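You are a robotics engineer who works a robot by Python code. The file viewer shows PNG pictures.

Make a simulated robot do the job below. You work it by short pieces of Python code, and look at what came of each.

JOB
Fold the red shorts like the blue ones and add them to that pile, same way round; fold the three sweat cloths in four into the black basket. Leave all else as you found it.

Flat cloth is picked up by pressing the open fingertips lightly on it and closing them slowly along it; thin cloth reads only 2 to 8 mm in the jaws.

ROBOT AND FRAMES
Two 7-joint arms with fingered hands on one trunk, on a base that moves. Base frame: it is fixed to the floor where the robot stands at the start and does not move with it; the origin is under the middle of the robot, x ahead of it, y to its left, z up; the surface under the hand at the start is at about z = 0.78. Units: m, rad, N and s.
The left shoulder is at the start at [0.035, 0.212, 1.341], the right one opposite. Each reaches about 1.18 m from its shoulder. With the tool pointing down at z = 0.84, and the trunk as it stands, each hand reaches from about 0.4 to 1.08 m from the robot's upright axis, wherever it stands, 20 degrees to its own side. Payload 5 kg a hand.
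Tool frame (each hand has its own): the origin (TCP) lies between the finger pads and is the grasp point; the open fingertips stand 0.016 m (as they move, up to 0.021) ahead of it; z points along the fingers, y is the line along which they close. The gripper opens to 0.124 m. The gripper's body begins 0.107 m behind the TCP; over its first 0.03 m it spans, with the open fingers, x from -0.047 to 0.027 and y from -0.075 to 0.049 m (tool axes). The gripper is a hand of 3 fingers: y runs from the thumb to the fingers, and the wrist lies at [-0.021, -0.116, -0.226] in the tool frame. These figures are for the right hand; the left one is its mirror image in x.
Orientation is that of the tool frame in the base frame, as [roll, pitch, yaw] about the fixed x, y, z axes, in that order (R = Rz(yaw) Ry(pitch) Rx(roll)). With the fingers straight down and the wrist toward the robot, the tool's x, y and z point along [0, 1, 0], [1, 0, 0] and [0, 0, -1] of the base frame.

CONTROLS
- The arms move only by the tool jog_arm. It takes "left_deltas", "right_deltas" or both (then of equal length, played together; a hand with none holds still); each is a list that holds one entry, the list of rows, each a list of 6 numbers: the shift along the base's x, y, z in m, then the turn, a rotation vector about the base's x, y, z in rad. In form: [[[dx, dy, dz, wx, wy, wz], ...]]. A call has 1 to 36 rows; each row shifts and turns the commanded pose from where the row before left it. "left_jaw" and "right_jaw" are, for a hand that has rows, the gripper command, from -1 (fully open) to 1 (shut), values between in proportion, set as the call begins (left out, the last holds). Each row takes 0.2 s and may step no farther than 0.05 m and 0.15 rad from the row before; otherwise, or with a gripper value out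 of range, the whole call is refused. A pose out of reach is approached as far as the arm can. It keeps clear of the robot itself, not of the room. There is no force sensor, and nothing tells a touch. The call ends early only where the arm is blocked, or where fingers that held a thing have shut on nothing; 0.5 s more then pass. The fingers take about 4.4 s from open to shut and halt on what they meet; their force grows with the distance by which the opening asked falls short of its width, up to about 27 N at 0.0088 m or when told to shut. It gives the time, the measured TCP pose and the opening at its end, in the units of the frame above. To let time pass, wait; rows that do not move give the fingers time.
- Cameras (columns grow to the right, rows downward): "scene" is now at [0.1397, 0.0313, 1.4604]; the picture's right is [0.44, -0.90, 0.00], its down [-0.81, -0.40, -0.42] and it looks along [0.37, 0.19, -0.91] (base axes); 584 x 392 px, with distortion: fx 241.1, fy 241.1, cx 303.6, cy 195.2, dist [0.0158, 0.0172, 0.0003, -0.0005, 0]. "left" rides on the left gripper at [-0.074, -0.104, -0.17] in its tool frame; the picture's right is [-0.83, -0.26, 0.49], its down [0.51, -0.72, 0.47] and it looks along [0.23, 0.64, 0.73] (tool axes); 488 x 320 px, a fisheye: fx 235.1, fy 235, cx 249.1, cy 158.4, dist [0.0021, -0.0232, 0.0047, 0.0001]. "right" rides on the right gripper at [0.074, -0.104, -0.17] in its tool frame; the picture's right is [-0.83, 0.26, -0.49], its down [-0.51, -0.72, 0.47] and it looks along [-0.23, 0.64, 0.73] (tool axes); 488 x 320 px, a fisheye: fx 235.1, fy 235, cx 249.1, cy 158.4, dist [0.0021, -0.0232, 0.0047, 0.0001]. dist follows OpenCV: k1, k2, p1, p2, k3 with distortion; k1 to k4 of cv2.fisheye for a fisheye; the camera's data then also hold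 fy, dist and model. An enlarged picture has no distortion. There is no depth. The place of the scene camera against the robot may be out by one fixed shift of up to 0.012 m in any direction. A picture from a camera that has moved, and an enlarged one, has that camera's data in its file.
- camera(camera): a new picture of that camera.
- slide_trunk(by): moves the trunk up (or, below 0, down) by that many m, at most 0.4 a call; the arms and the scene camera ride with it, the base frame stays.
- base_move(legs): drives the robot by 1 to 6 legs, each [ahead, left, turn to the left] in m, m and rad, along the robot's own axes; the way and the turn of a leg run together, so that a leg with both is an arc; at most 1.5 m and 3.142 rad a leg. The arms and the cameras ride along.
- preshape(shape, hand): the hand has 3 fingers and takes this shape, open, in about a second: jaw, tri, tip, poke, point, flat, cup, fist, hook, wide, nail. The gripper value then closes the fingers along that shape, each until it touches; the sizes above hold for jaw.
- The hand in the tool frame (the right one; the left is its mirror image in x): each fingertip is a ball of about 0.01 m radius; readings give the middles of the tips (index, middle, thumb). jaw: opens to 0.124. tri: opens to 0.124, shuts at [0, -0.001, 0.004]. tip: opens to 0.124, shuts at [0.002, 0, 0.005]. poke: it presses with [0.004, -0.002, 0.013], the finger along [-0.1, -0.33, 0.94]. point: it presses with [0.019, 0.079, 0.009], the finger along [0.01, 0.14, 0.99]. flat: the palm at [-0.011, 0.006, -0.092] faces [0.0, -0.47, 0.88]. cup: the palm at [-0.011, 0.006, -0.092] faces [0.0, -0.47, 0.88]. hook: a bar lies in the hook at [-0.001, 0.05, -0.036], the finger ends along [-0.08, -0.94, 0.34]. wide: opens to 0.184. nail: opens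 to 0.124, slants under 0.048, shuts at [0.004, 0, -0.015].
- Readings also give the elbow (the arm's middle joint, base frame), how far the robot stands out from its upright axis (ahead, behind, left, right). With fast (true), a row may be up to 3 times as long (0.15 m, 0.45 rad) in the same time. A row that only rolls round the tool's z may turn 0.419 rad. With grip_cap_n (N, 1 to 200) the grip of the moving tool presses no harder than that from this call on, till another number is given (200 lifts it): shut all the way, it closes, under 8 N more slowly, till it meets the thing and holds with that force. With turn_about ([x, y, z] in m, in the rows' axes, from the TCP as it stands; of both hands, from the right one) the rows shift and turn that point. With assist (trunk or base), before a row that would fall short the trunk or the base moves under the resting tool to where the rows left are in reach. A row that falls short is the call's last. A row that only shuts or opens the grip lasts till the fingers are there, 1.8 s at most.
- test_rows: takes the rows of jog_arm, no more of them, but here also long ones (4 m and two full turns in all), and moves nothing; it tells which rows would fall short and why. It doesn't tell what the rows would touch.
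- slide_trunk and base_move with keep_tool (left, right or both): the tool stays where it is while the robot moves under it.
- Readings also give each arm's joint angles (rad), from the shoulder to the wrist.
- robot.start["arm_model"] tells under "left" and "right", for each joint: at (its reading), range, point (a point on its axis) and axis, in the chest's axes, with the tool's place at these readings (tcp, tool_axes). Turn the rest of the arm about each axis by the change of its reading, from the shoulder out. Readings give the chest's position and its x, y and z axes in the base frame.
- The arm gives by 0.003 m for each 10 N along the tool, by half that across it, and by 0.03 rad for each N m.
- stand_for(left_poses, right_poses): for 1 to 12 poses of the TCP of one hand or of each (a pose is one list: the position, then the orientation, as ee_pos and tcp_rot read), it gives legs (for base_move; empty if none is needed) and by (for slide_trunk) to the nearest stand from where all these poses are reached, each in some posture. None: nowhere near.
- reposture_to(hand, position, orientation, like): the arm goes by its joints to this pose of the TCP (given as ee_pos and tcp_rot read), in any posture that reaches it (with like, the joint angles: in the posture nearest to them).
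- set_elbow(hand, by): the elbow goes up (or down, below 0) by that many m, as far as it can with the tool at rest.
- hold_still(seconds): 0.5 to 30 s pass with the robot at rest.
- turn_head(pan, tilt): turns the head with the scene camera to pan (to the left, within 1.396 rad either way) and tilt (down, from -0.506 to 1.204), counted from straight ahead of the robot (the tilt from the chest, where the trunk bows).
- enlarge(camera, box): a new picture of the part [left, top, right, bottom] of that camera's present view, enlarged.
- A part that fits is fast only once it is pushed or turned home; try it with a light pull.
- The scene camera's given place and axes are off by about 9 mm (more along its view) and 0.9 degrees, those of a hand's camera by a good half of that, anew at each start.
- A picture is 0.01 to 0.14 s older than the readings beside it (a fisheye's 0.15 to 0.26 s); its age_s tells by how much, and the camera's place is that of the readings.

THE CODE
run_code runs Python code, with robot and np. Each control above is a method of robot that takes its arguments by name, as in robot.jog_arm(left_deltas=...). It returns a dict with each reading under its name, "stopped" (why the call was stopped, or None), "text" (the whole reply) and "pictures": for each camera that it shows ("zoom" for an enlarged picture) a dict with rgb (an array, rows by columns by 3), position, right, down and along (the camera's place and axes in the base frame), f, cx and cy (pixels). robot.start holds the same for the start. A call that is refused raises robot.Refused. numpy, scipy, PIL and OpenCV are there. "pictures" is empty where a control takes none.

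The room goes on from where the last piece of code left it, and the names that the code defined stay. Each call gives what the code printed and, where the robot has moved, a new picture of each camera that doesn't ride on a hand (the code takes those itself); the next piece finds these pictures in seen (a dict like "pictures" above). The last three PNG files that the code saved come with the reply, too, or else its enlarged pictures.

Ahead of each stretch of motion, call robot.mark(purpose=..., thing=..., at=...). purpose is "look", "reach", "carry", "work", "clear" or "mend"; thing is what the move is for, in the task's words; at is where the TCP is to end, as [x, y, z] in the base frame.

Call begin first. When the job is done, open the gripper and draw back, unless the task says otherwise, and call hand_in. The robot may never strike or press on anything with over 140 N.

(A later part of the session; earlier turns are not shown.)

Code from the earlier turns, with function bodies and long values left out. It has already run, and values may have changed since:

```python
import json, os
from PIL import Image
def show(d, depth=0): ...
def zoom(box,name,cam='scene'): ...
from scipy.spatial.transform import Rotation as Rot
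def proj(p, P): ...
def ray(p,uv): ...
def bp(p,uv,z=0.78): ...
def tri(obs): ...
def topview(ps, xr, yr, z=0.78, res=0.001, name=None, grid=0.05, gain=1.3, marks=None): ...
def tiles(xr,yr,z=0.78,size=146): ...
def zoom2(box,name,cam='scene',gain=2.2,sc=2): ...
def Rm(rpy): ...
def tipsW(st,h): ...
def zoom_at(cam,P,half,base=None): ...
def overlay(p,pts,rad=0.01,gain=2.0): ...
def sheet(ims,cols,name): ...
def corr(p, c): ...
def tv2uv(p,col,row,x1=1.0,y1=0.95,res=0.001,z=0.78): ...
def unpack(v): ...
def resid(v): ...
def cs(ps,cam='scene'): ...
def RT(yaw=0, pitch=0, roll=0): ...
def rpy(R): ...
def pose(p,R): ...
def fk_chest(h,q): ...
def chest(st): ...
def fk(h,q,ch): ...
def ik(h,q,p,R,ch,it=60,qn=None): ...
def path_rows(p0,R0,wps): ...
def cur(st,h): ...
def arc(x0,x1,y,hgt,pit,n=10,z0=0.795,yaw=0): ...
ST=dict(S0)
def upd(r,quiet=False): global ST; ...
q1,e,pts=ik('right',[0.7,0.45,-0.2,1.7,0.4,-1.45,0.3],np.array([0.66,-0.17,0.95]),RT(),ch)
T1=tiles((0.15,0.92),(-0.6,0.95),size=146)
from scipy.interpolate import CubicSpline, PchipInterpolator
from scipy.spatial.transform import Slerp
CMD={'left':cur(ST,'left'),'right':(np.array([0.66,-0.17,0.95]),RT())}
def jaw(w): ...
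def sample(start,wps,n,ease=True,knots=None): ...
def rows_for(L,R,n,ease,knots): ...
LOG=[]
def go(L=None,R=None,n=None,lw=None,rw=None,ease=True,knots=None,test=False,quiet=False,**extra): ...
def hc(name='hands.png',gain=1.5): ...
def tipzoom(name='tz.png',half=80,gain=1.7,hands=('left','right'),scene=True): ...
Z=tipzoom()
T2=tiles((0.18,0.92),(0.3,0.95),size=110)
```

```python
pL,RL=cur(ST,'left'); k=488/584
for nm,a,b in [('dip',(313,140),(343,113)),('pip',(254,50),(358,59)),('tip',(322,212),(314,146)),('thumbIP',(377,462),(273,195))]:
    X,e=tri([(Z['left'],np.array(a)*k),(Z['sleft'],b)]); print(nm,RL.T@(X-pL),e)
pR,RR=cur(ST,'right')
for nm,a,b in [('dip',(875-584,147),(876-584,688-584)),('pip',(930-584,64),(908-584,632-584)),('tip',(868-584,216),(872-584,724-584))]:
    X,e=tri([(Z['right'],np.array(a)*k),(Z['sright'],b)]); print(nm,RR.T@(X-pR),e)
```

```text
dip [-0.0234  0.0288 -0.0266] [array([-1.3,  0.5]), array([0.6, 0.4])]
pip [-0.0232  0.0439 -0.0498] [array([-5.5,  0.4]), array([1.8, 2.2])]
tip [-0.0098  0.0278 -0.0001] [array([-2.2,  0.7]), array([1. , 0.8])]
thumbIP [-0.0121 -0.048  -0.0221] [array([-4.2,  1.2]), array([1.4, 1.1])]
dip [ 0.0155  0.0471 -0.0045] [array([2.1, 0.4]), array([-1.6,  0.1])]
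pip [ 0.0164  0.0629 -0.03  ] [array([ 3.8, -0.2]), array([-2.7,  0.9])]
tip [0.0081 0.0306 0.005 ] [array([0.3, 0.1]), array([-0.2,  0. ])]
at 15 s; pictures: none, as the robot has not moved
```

```python
robot.mark(purpose='reach',thing='red shorts',at=[0.829,-0.172,0.796])
r=go(L=[([0.728,0.256,0.81],RT()),([0.725,0.256,0.796],RT())],R=[([0.827,-0.172,0.81],RT()),([0.829,-0.172,0.796],RT())],n=6)
Z=tipzoom()
```

```text
t 17.0 stopped None
  left [0.7249, 0.2567, 0.7965] [-3.14, 0.002, 1.571] w 0.048 elb [0.1711, 0.3081, 0.9679] q [ 0.84  0.22 -0.18  1.23  0.22 -1.13  0.1 ]
  right [0.8283, -0.1719, 0.797] [-3.14, 0.0, 1.572] w 0.048 elb [0.276, -0.2519, 1.0649] q [ 1.15  0.11 -0.39  0.72  0.24 -0.92  0.2 ]
   left err [-0.0001  0.0007  0.0005] [-0.002  0.002  0.   ] tips [[-0.0082, 0.0324, 0.005], [0.0162, 0.0344, 0.0051], [-0.0003, -0.0354, 0.004]]
   right err [-0.0007  0.0001  0.001 ] [-0.     0.002  0.001] tips [[0.0081, 0.0333, 0.0055], [-0.0151, 0.0337, 0.0052], [0.0003, -0.0352, 0.0036]]
at 17 s; pictures: scene, tz.png
```

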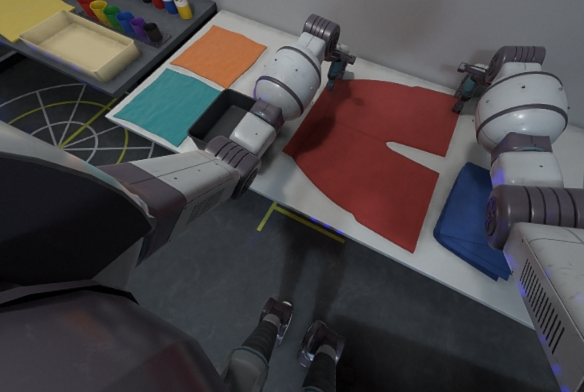

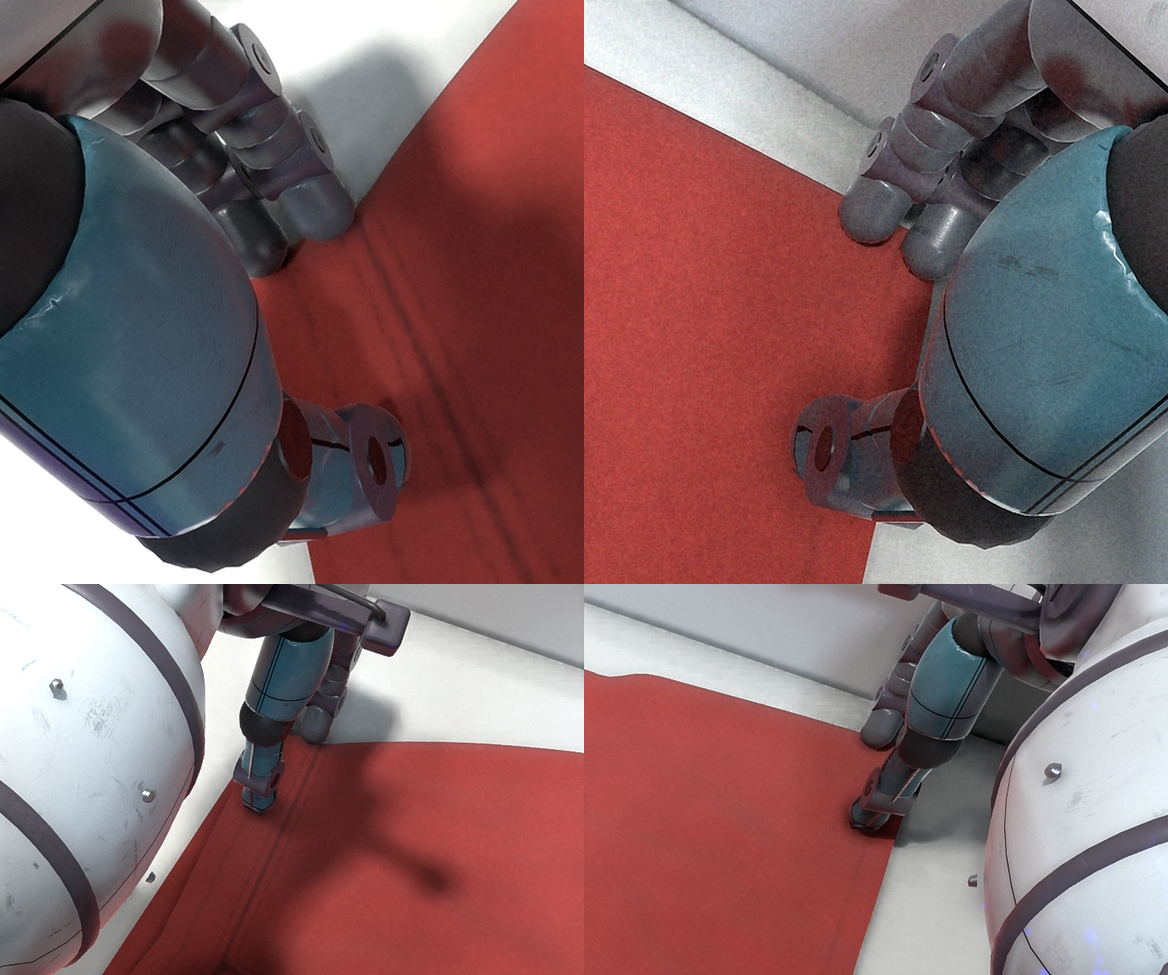

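```python
r=go(L=[([0.725,0.256,0.7925],RT())],R=[([0.829,-0.172,0.7935],RT())],n=2)
```

```text
t 17.7 stopped None
  left [0.7239, 0.2567, 0.795] [-3.14, 0.0, 1.569] w 0.0486 elb [0.1711, 0.3081, 0.9679] q [ 0.84  0.22 -0.18  1.22  0.22 -1.13  0.1 ]
  right [0.8279, -0.1717, 0.7971] [-3.138, 0.0, 1.572] w 0.0465 elb [0.2769, -0.251, 1.0661] q [ 1.15  0.11 -0.39  0.71  0.25 -0.92  0.2 ]
   left err [-0.0011  0.0007  0.0025] [ 0.     0.002 -0.002] tips [[-0.0082, 0.0324, 0.005], [0.0162, 0.0344, 0.0051], [0.0001, -0.034, 0.0033]]
   right err [-0.0011  0.0003  0.0036] [-0.     0.004  0.001] tips [[0.0081, 0.0333, 0.0055], [-0.0156, 0.0337, 0.0043], [-0.0004, -0.0336, 0.0033]]
at 18 s; pictures: scene
```

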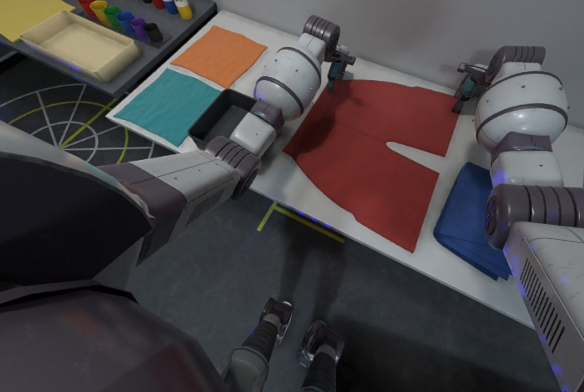

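```python
robot.mark(purpose='work',thing='red shorts',at=[0.829,-0.172,0.7945])
r=go(L=[([0.725,0.256,0.793],RT())],R=[([0.829,-0.172,0.7945],RT())],n=10,lw=0,rw=0)
Z=tipzoom()
```

```text
t 22.3 stopped None
  left [0.7239, 0.2559, 0.7955] [-3.14, 0.002, 1.571] w 0.0 elb [0.171, 0.3079, 0.9667] q [ 0.84  0.22 -0.18  1.23  0.22 -1.13  0.1 ]
  right [0.8296, -0.1714, 0.7998] [3.14, -0.002, 1.572] w 0.0 elb [0.2771, -0.252, 1.0651] q [ 1.15  0.11 -0.38  0.72  0.25 -0.92  0.2 ]
   left err [-0.0011 -0.0001  0.0025] [-0.002  0.002  0.   ] tips [[-0.0091, 0.0028, 0.005], [0.0135, 0.0028, 0.0041], [0.0001, -0.0181, 0.0031]]
   right err [0.0006 0.0006 0.0053] [ 0.002 -0.002  0.001] tips [[0.0075, 0.0036, 0.0049], [-0.0158, -0.0014, 0.0023], [-0.0004, -0.015, 0.0037]]
at 22 s; pictures: scene, tz.png
```

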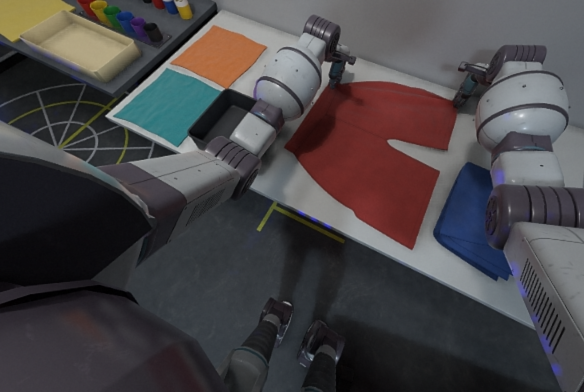

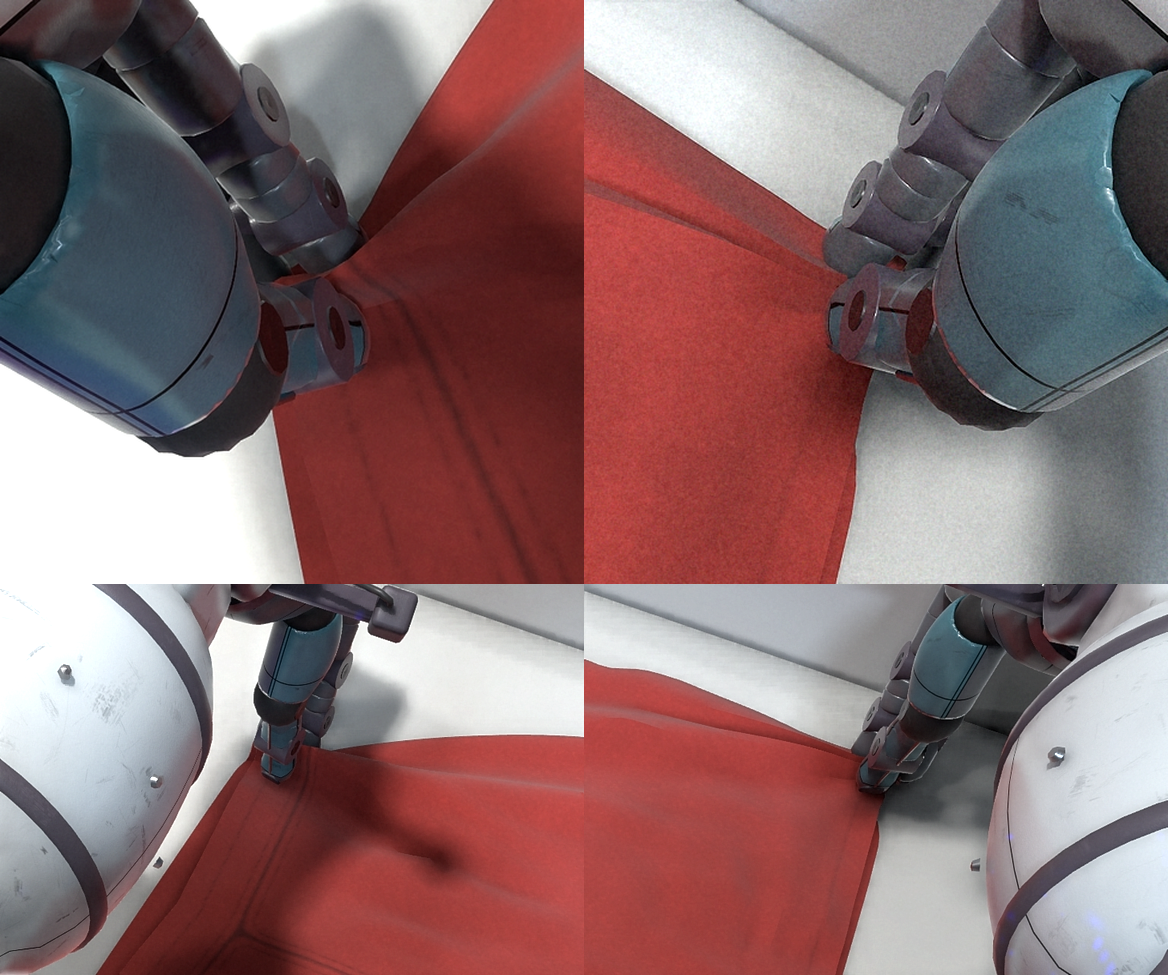

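```python
robot.mark(purpose='work',thing='red shorts',at=[0.80,-0.172,0.87])
r=go(L=[([0.722,0.256,0.81],RT()),([0.705,0.256,0.85],RT())],R=[([0.825,-0.172,0.815],RT()),([0.805,-0.172,0.875],RT())],n=6)
Z=tipzoom()
T=tiles((0.2,0.9),(-0.25,0.33),size=195)
topview(cs(T),(0.15,0.95),(-0.35,0.45),z=0.783,name='top.png');
```

```text
t 24.0 stopped None
  left [0.7051, 0.2564, 0.8505] [-3.142, 0.002, 1.571] w 0.0 elb [0.1629, 0.319, 0.964] q [ 0.82  0.24 -0.17  1.39  0.23 -1.26  0.12]
  right [0.8043, -0.1719, 0.875] [-3.141, 0.0, 1.572] w 0.0 elb [0.257, -0.2779, 1.044] q [ 1.09  0.17 -0.37  1.02  0.24 -1.14  0.24]
   left err [0.0001 0.0004 0.0005] [-0.002 -0.     0.   ] tips [[-0.0091, 0.0028, 0.005], [0.0135, 0.0028, 0.0041], [0.0001, -0.0181, 0.0031]]
   right err [-0.0007  0.0001  0.    ] [-0.     0.001  0.001] tips [[0.0075, 0.0036, 0.0049], [-0.0156, -0.0019, 0.0024], [-0.0004, -0.015, 0.0037]]
at 25 s; pictures: scene, tz.png, top.png
```

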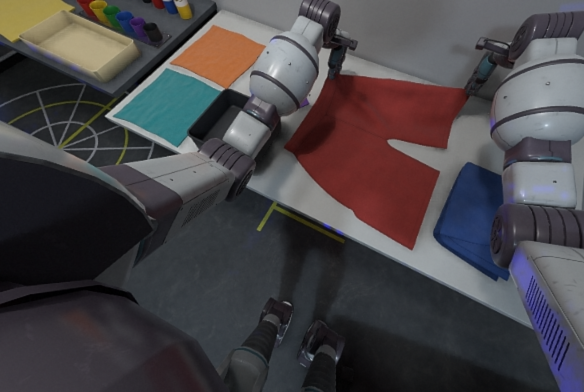

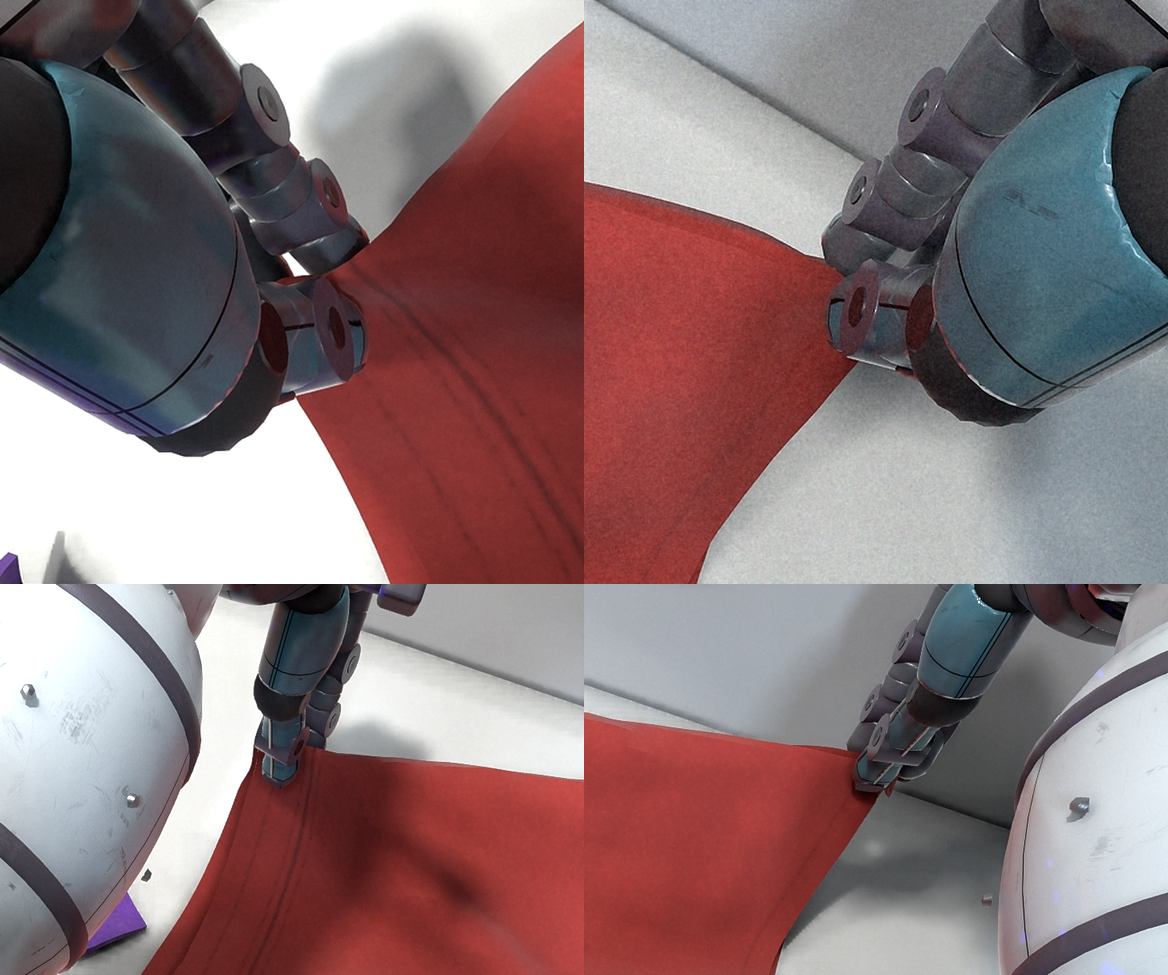

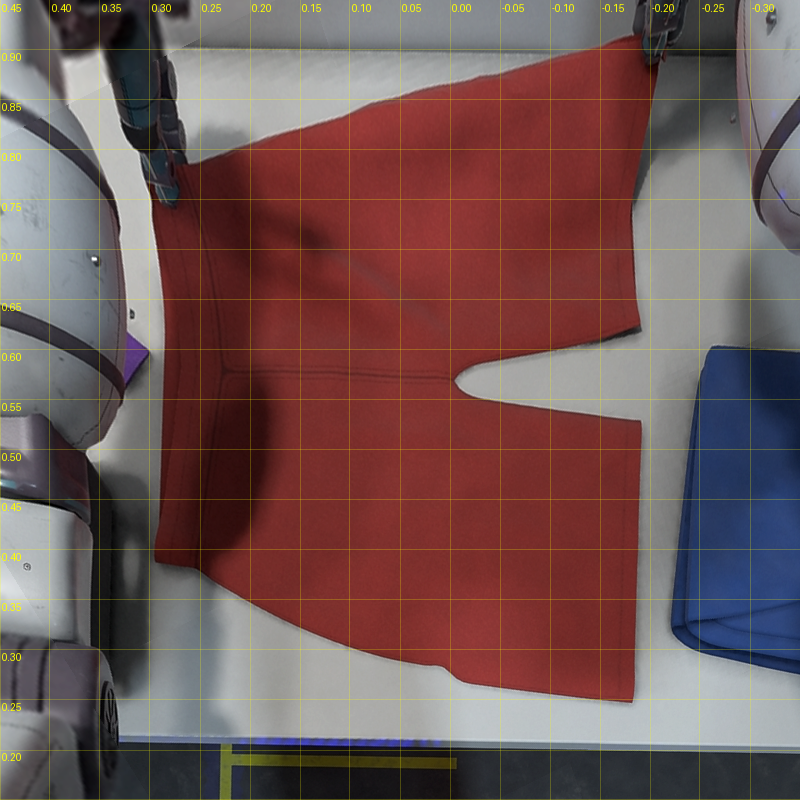

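```python
robot.mark(purpose='work',thing='red shorts',at=[0.345,-0.159,0.835])
L=[];Rr=[]
for a in [50,70,90,110,130,150,168]:
    s=(a-25)/(168-25); t=np.radians(a); Rk=RT(0,15*s)
    L.append(([0.585+0.130*np.cos(t),0.256+0.012*s,0.797+0.122*np.sin(t)],Rk))
    Rr.append(([0.575+0.238*np.cos(t),-0.172+0.013*s,0.795+0.232*np.sin(t)],Rk))
print(L[-1][0],Rr[-1][0])
kn=np.r_[0,(np.array([50,70,90,110,130,150,168])-22)/(168-22)]
r=go(L=L,R=Rr,n=24,knots=kn)
Z=tipzoom()
T=tiles((0.2,0.7),(-0.25,0.33),size=146)
topview(cs(T),(0.15,0.75),(-0.35,0.45),z=0.785,res=0.0007,name='top.png');
```

```text
[np.float64(0.45784081190460524), 0.268, np.float64(0.8223652262797667)] [np.float64(0.34220087102535424), -0.15899999999999997, np.float64(0.8432355122697202)]
t 29.9 stopped None
  left [0.4572, 0.2679, 0.8224] [2.885, -0.004, 1.57] w 0.0 elb [-0.1311, 0.356, 0.884] q [ 0.15  0.31 -0.03  2.09  0.16 -1.05  0.2 ]
  right [0.3413, -0.1588, 0.8439] [2.883, 0.003, 1.57] w 0.0 elb [-0.1741, -0.4332, 0.92] q [ 0.04  0.51 -0.4   2.35 -0.17 -1.18  0.68]
   left err [-0.0006 -0.0001  0.    ] [ 0.004  0.005 -0.001] tips [[-0.0091, 0.0028, 0.005], [0.0135, 0.0028, 0.0041], [0.0001, -0.0181, 0.0031]]
   right err [-0.0009  0.0002  0.0007] [-0.003  0.003 -0.001] tips [[0.0076, 0.0046, 0.0046], [-0.0156, -0.0019, 0.0024], [0.0007, -0.0142, 0.0033]]
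at 30 s; pictures: scene, tz.png, top.png
```

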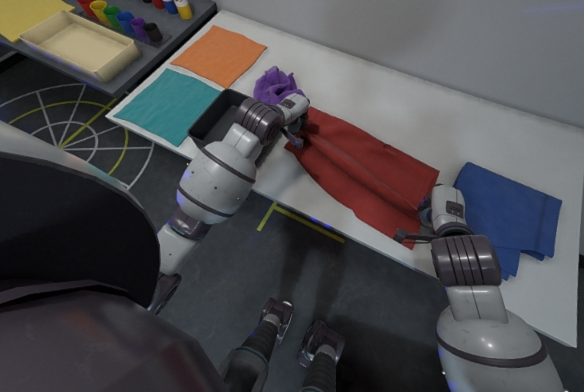

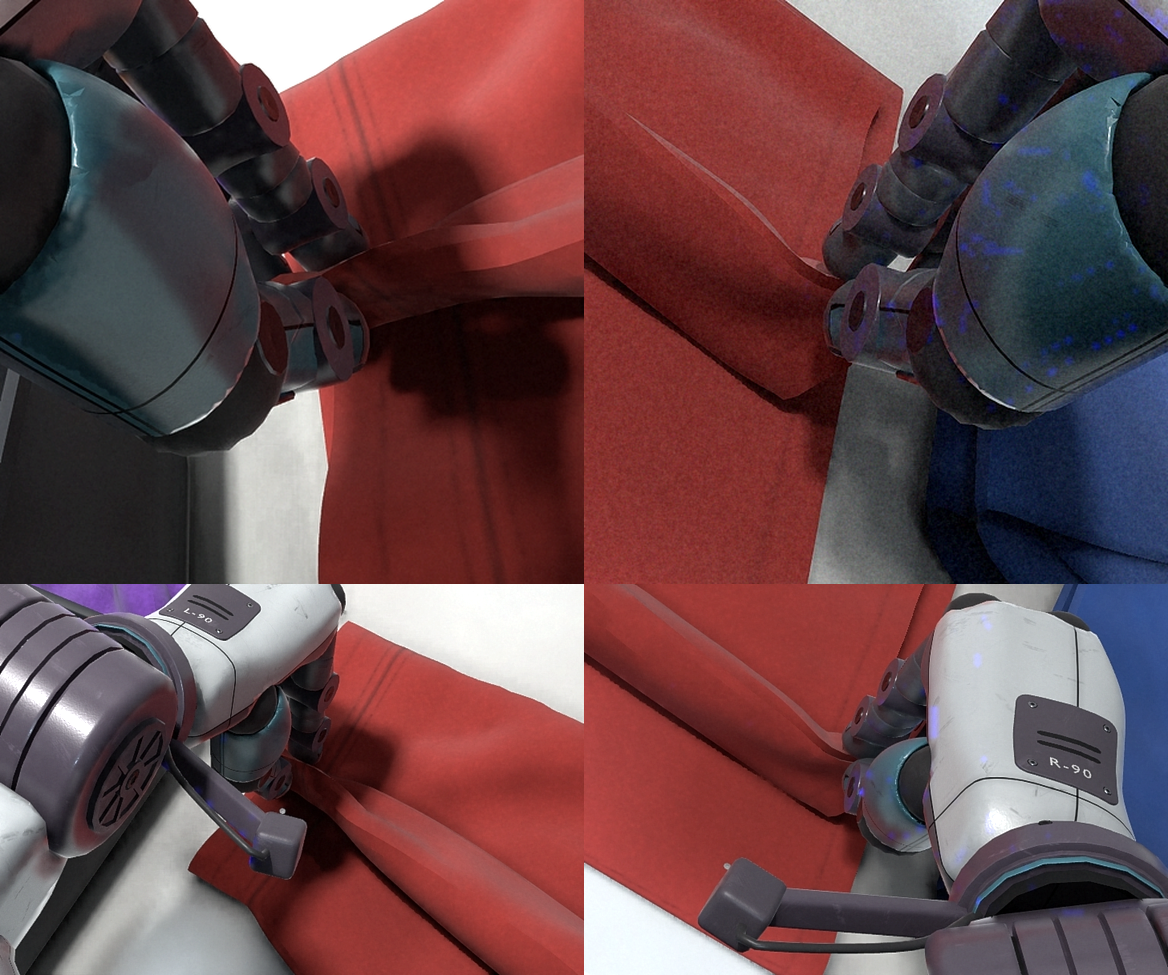

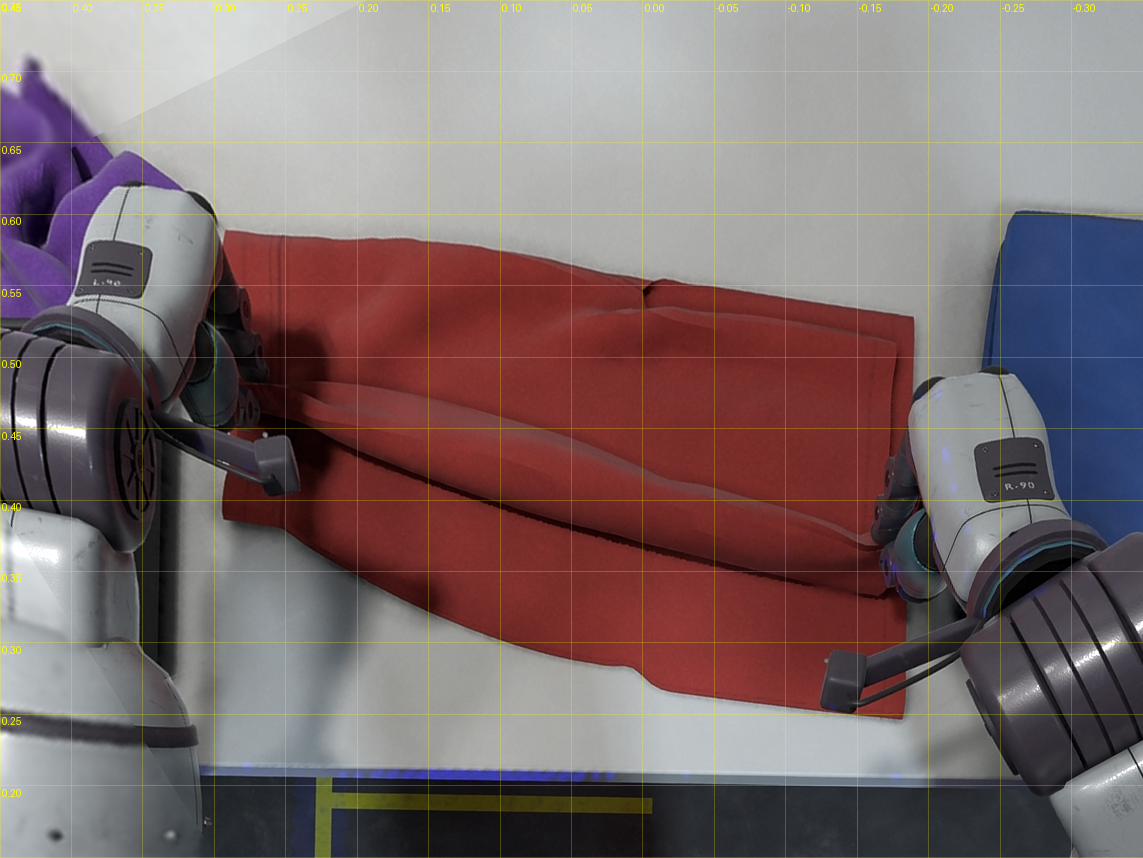

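```python
robot.mark(purpose='work',thing='red shorts',at=[0.272,-0.164,0.815])
r=go(L=[([0.432,0.268,0.824],RT(0,18)),([0.416,0.268,0.814],RT(0,20))],R=[([0.295,-0.163,0.838],RT(0,18)),([0.274,-0.164,0.816],RT(0,20))],n=9)
Z=tipzoom()
T=tiles((0.2,0.7),(-0.25,0.33),size=146)
topview(cs(T),(0.15,0.75),(-0.35,0.45),z=0.785,res=0.0007,name='top.png');
```

```text
t 32.1 stopped None
  left [0.4156, 0.2676, 0.8145] [2.794, 0.002, 1.568] w 0.0 elb [-0.1982, 0.3499, 0.89] q [ 0.    0.29  0.    2.15  0.12 -0.89  0.2 ]
  right [0.2739, -0.1632, 0.8164] [2.794, -0.003, 1.574] w 0.0 elb [-0.2739, -0.4369, 0.9501] q [-0.2   0.52 -0.37  2.39 -0.39 -0.95  0.79]
   left err [-0.0004 -0.0004  0.0005] [-0.002  0.001 -0.003] tips [[-0.0091, 0.0028, 0.005], [0.0135, 0.0028, 0.0041], [0.0001, -0.0181, 0.0031]]
   right err [-0.0001  0.0008  0.0004] [0.003 0.001 0.003] tips [[0.01, 0.0044, 0.0048], [-0.0156, -0.0019, 0.0024], [0.0007, -0.0142, 0.0033]]
at 32 s; pictures: scene, tz.png, top.png
```

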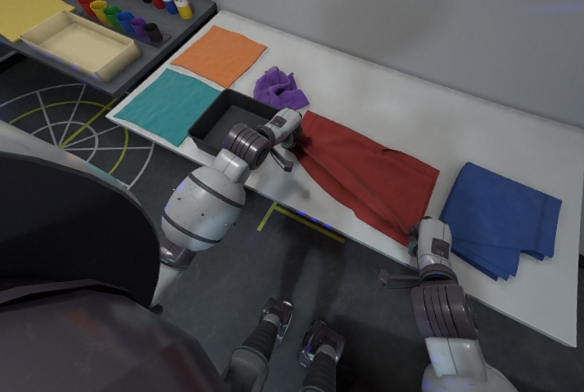

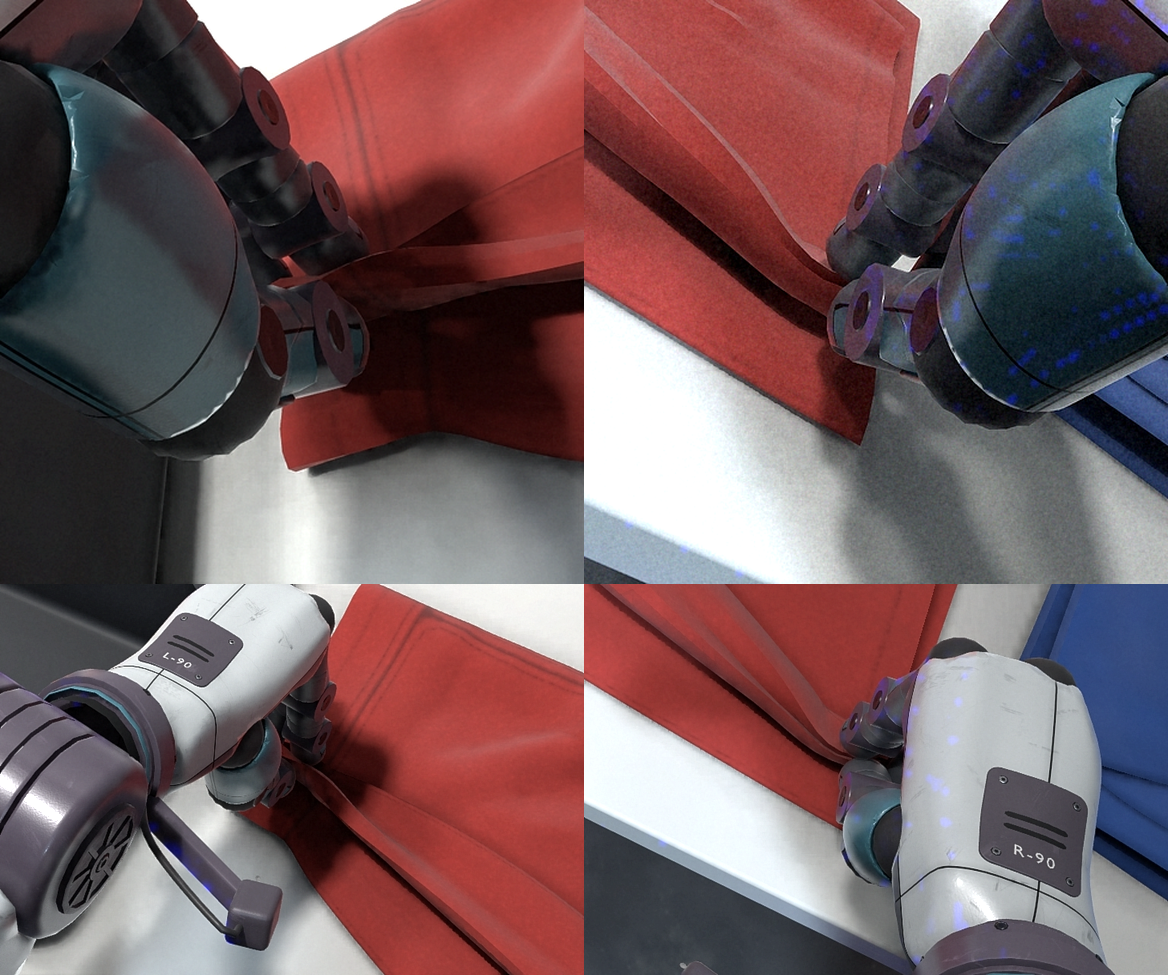

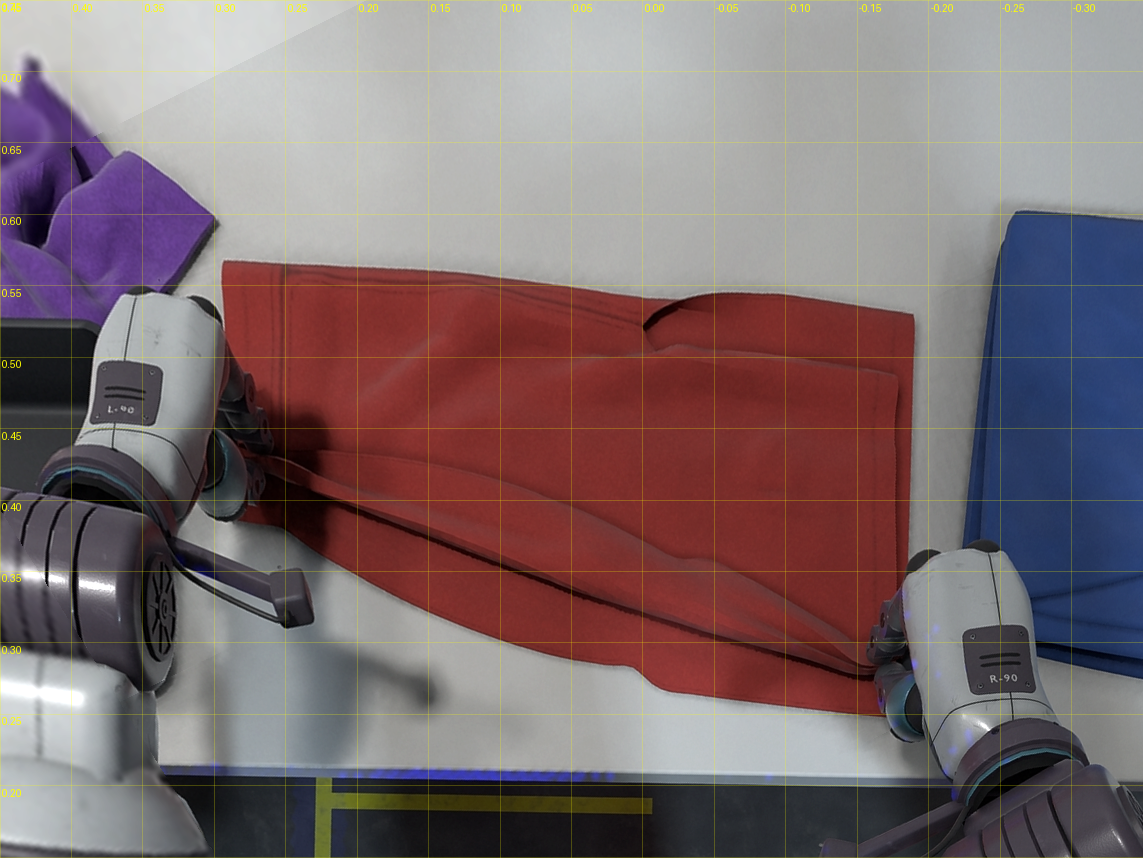

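```python
robot.mark(purpose='mend',thing='red shorts',at=[0.322,-0.164,0.814])
L=[([0.455,0.268,0.865],RT(0,14)),([0.52,0.266,0.905],RT(0,7)),([0.59,0.262,0.922],RT(0,0))]
Rr=[([0.335,-0.164,0.915],RT(0,14)),([0.455,-0.166,1.0],RT(0,7)),([0.585,-0.168,1.028],RT(0,0))]
r=go(L=L,R=Rr,n=14,knots=[0,0.3,0.65,1],quiet=True)
L=[([0.562,0.264,0.914],RT(0,0)),([0.522,0.266,0.888],RT(0,-2)),([0.482,0.268,0.85],RT(0,-5)),([0.459,0.268,0.824],RT(0,-8)),([0.453,0.268,0.813],RT(0,-10))]
Rr=[([0.547,-0.168,1.005],RT(0,0)),([0.472,-0.166,0.955],RT(0,-2)),([0.392,-0.165,0.888],RT(0,-5)),([0.338,-0.164,0.832],RT(0,-8)),([0.322,-0.164,0.815],RT(0,-10))]
r=go(L=L,R=Rr,n=16,knots=[0,0.14,0.4,0.7,0.92,1])
Z=tipzoom()
T=tiles((0.2,0.7),(-0.25,0.33),size=146)
topview(cs(T),(0.15,0.75),(-0.35,0.45),z=0.787,res=0.0007,name='top.png');
```

```text
t 39.3 stopped None
  left [0.4529, 0.268, 0.8134] [-2.972, 0.0, 1.571] w 0.0 elb [-0.0289, 0.3711, 0.8971] q [ 0.38  0.35 -0.09  1.96  0.29 -1.55  0.21]
  right [0.322, -0.1635, 0.815] [-2.969, 0.0, 1.574] w 0.0 elb [-0.0989, -0.419, 0.9091] q [ 0.22  0.48 -0.37  2.26  0.19 -1.59  0.57]
   left err [-0.0001  0.      0.0004] [ 0.    -0.005  0.   ] tips [[-0.0091, 0.0028, 0.005], [0.0135, 0.0028, 0.0041], [0.0001, -0.0181, 0.0031]]
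   right err [0.     0.0005 0.    ] [ 0.    -0.002  0.003] tips [[0.0092, 0.0045, 0.0046], [-0.0156, -0.0027, 0.0022], [0.0003, -0.0144, 0.0044]]
at 39 s; pictures: scene, tz.png, top.png
```

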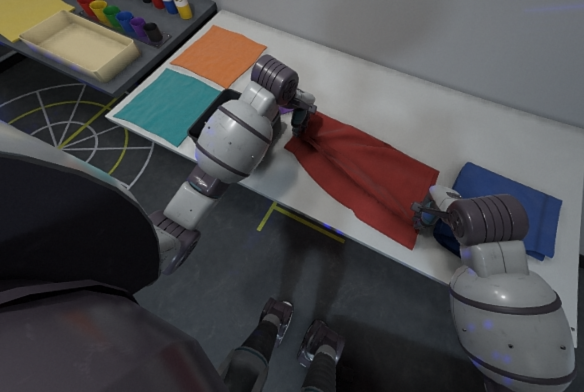

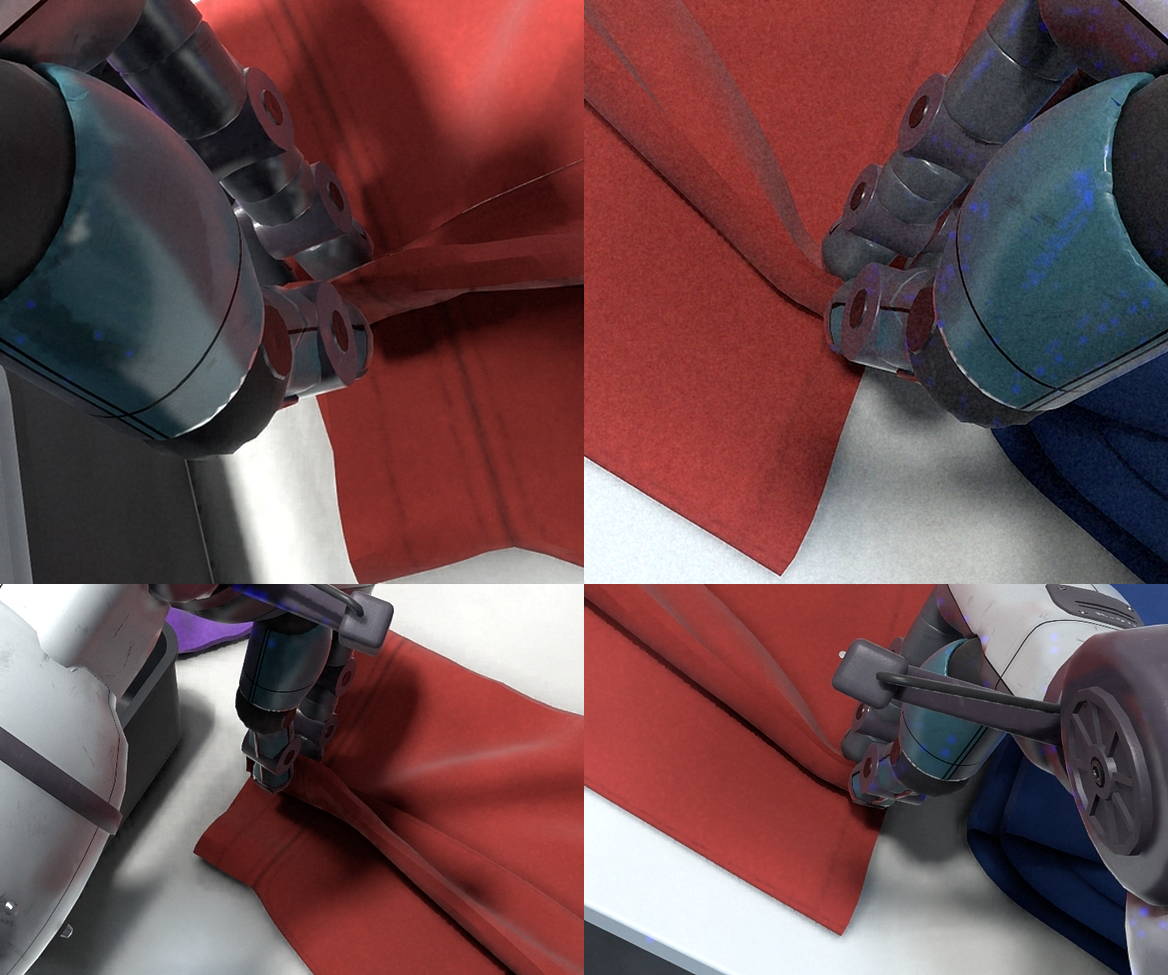

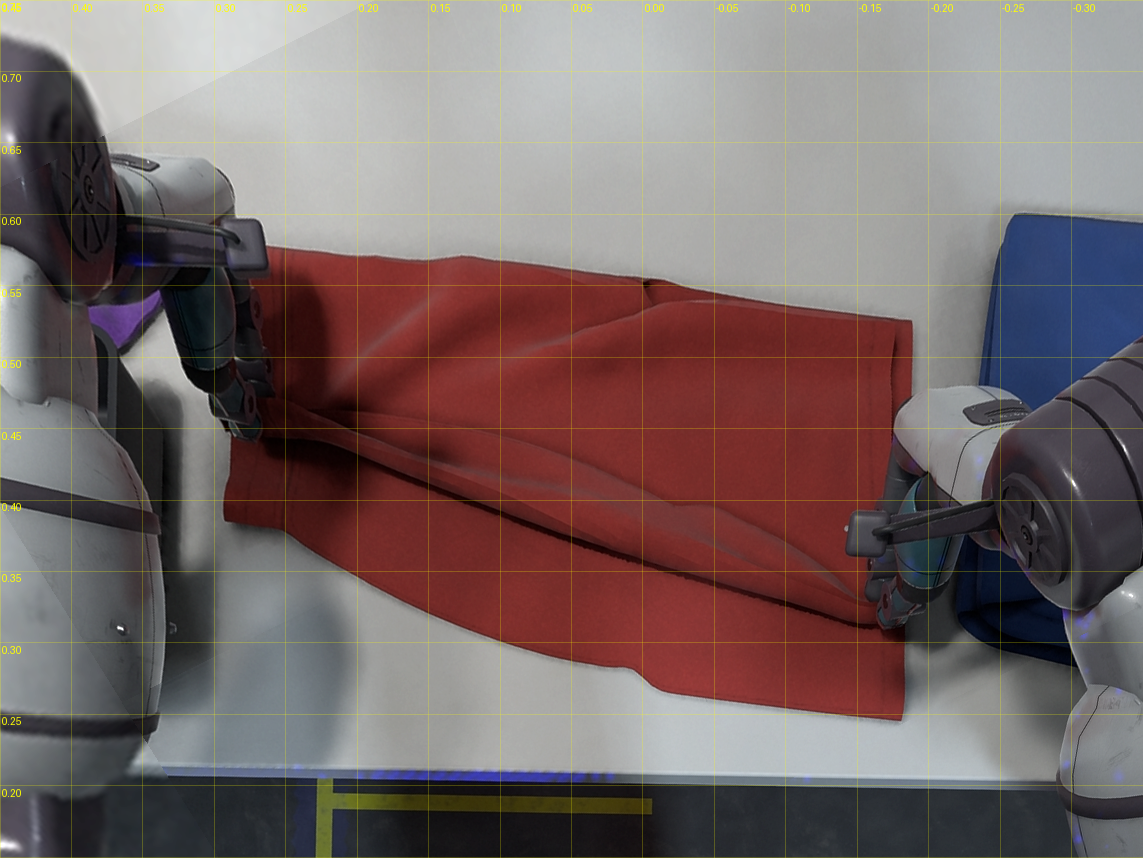

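```python
robot.mark(purpose='work',thing='red shorts',at=[0.30,-0.164,0.812])
r=go(L=[([0.431,0.268,0.811],RT(0,-10))],R=[([0.300,-0.164,0.813],RT(0,-10))],n=7,lw=0.04,rw=0.04,ease=False)
Z=tipzoom()
T=tiles((0.2,0.7),(-0.25,0.33),size=146)
topview(cs(T),(0.15,0.75),(-0.35,0.45),z=0.787,res=0.0007,name='top.png');
```

```text
t 41.3 stopped None
  left [0.4314, 0.2688, 0.8105] [-2.972, -0.002, 1.569] w 0.0387 elb [-0.0502, 0.375, 0.8949] q [ 0.33  0.35 -0.08  2.    0.29 -1.55  0.22]
  right [0.2996, -0.1642, 0.8126] [-2.969, 0.002, 1.576] w 0.039 elb [-0.1201, -0.4249, 0.9111] q [ 0.18  0.49 -0.37  2.3   0.18 -1.58  0.58]
   left err [ 0.0004  0.0008 -0.0005] [ 0.002 -0.005 -0.002] tips [[-0.0084, 0.0298, 0.005], [0.0149, 0.0297, 0.0046], [0.0004, -0.0301, 0.0039]]
   right err [-0.0004 -0.0002 -0.0004] [-0.002 -0.002  0.005] tips [[0.0079, 0.0298, 0.0052], [-0.0157, 0.0291, 0.0046], [-0.0004, -0.031, 0.0036]]
at 41 s; pictures: scene, tz.png, top.png
```

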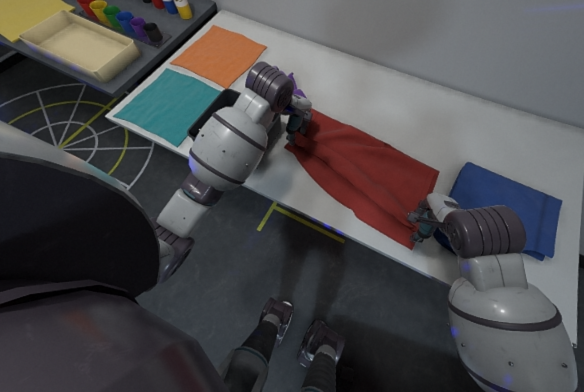

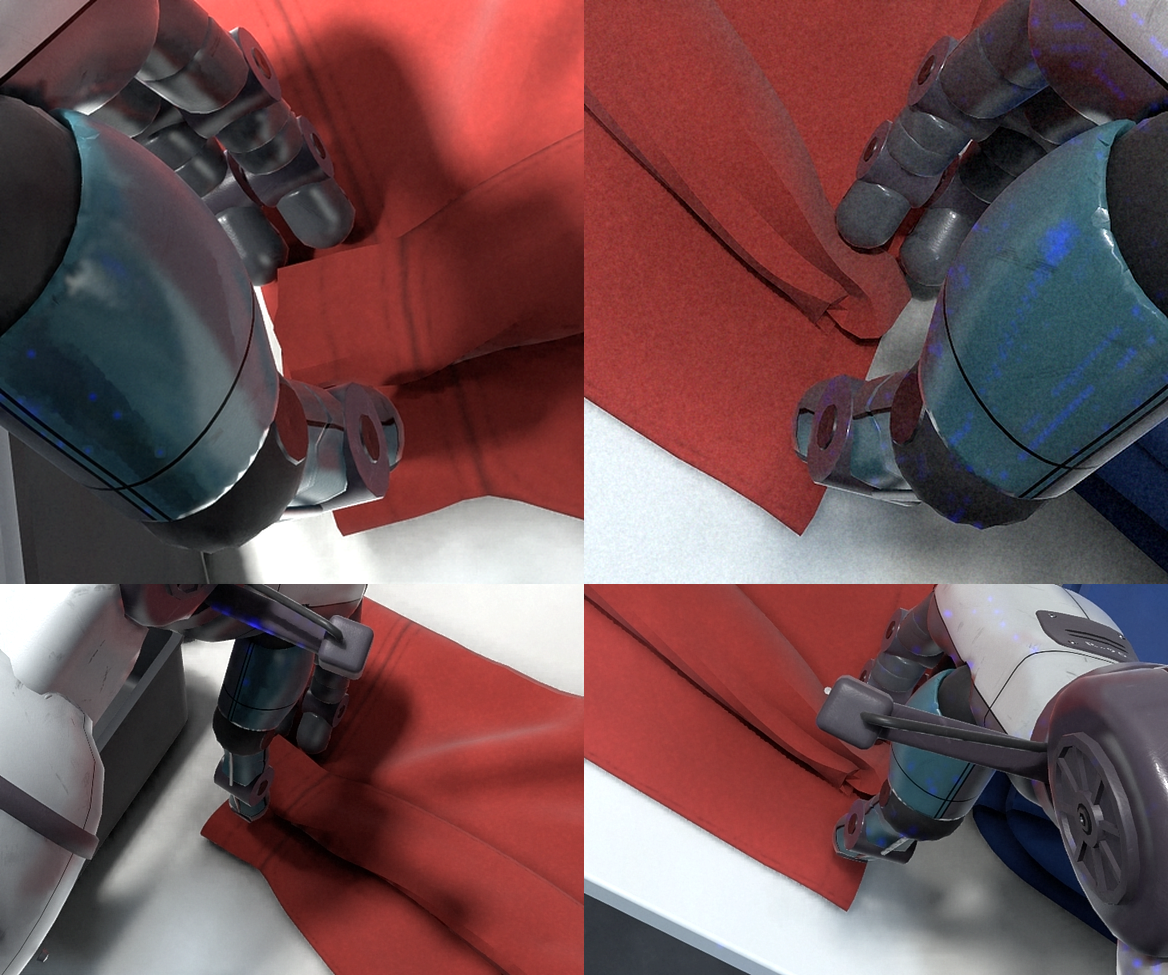

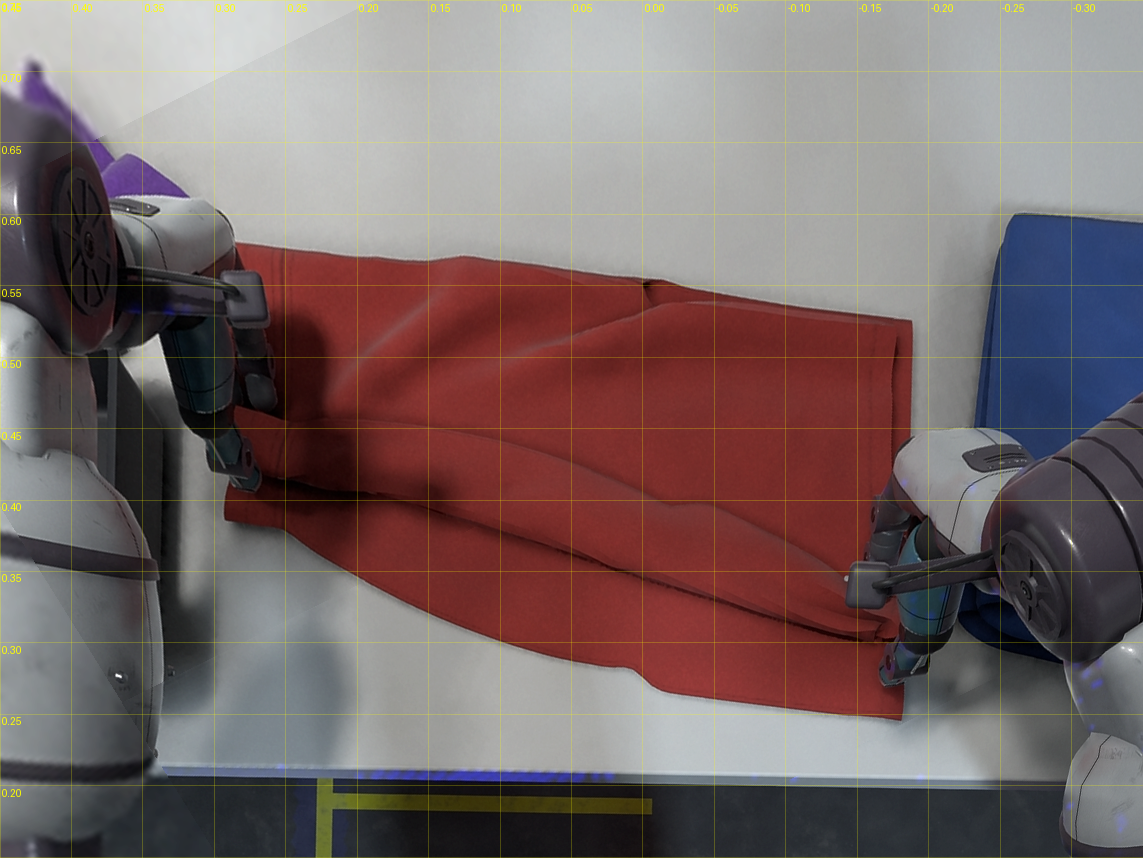

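```python
robot.mark(purpose='mend',thing='red shorts',at=[0.205,-0.148,0.813])
r=go(L=[([0.385,0.256,0.811],RT(0,-10)),([0.335,0.25,0.812],RT(0,-10))],R=[([0.255,-0.152,0.812],RT(0,-10)),([0.205,-0.148,0.813],RT(0,-10))],n=12,lw=0.07,rw=0.07,ease=False)
Z=tipzoom()
T=tiles((0.2,0.7),(-0.25,0.33),size=146)
topview(cs(T),(0.15,0.75),(-0.35,0.45),z=0.787,res=0.0007,name='top.png');
```

```text
t 44.1 stopped None
  left [0.335, 0.2503, 0.8121] [-2.974, 0.0, 1.571] w 0.0684 elb [-0.14, 0.3778, 0.892] q [ 0.13  0.36 -0.06  2.22  0.25 -1.56  0.26]
  right [0.2049, -0.1479, 0.8132] [-2.969, 0.002, 1.574] w 0.0705 elb [-0.1988, -0.4359, 0.926] q [-0.01  0.52 -0.42  2.46  0.05 -1.57  0.65]
   left err [0.     0.0003 0.0001] [ 0.    -0.007  0.   ] tips [[-0.0089, 0.0452, 0.005], [0.0149, 0.0446, 0.0056], [0.0001, -0.0452, 0.0044]]
   right err [-0.0001  0.0001  0.0002] [-0.002 -0.002  0.003] tips [[0.008, 0.0439, 0.0045], [-0.016, 0.0449, 0.0052], [0.0013, -0.0458, 0.0042]]
at 44 s; pictures: scene, tz.png, top.png
```

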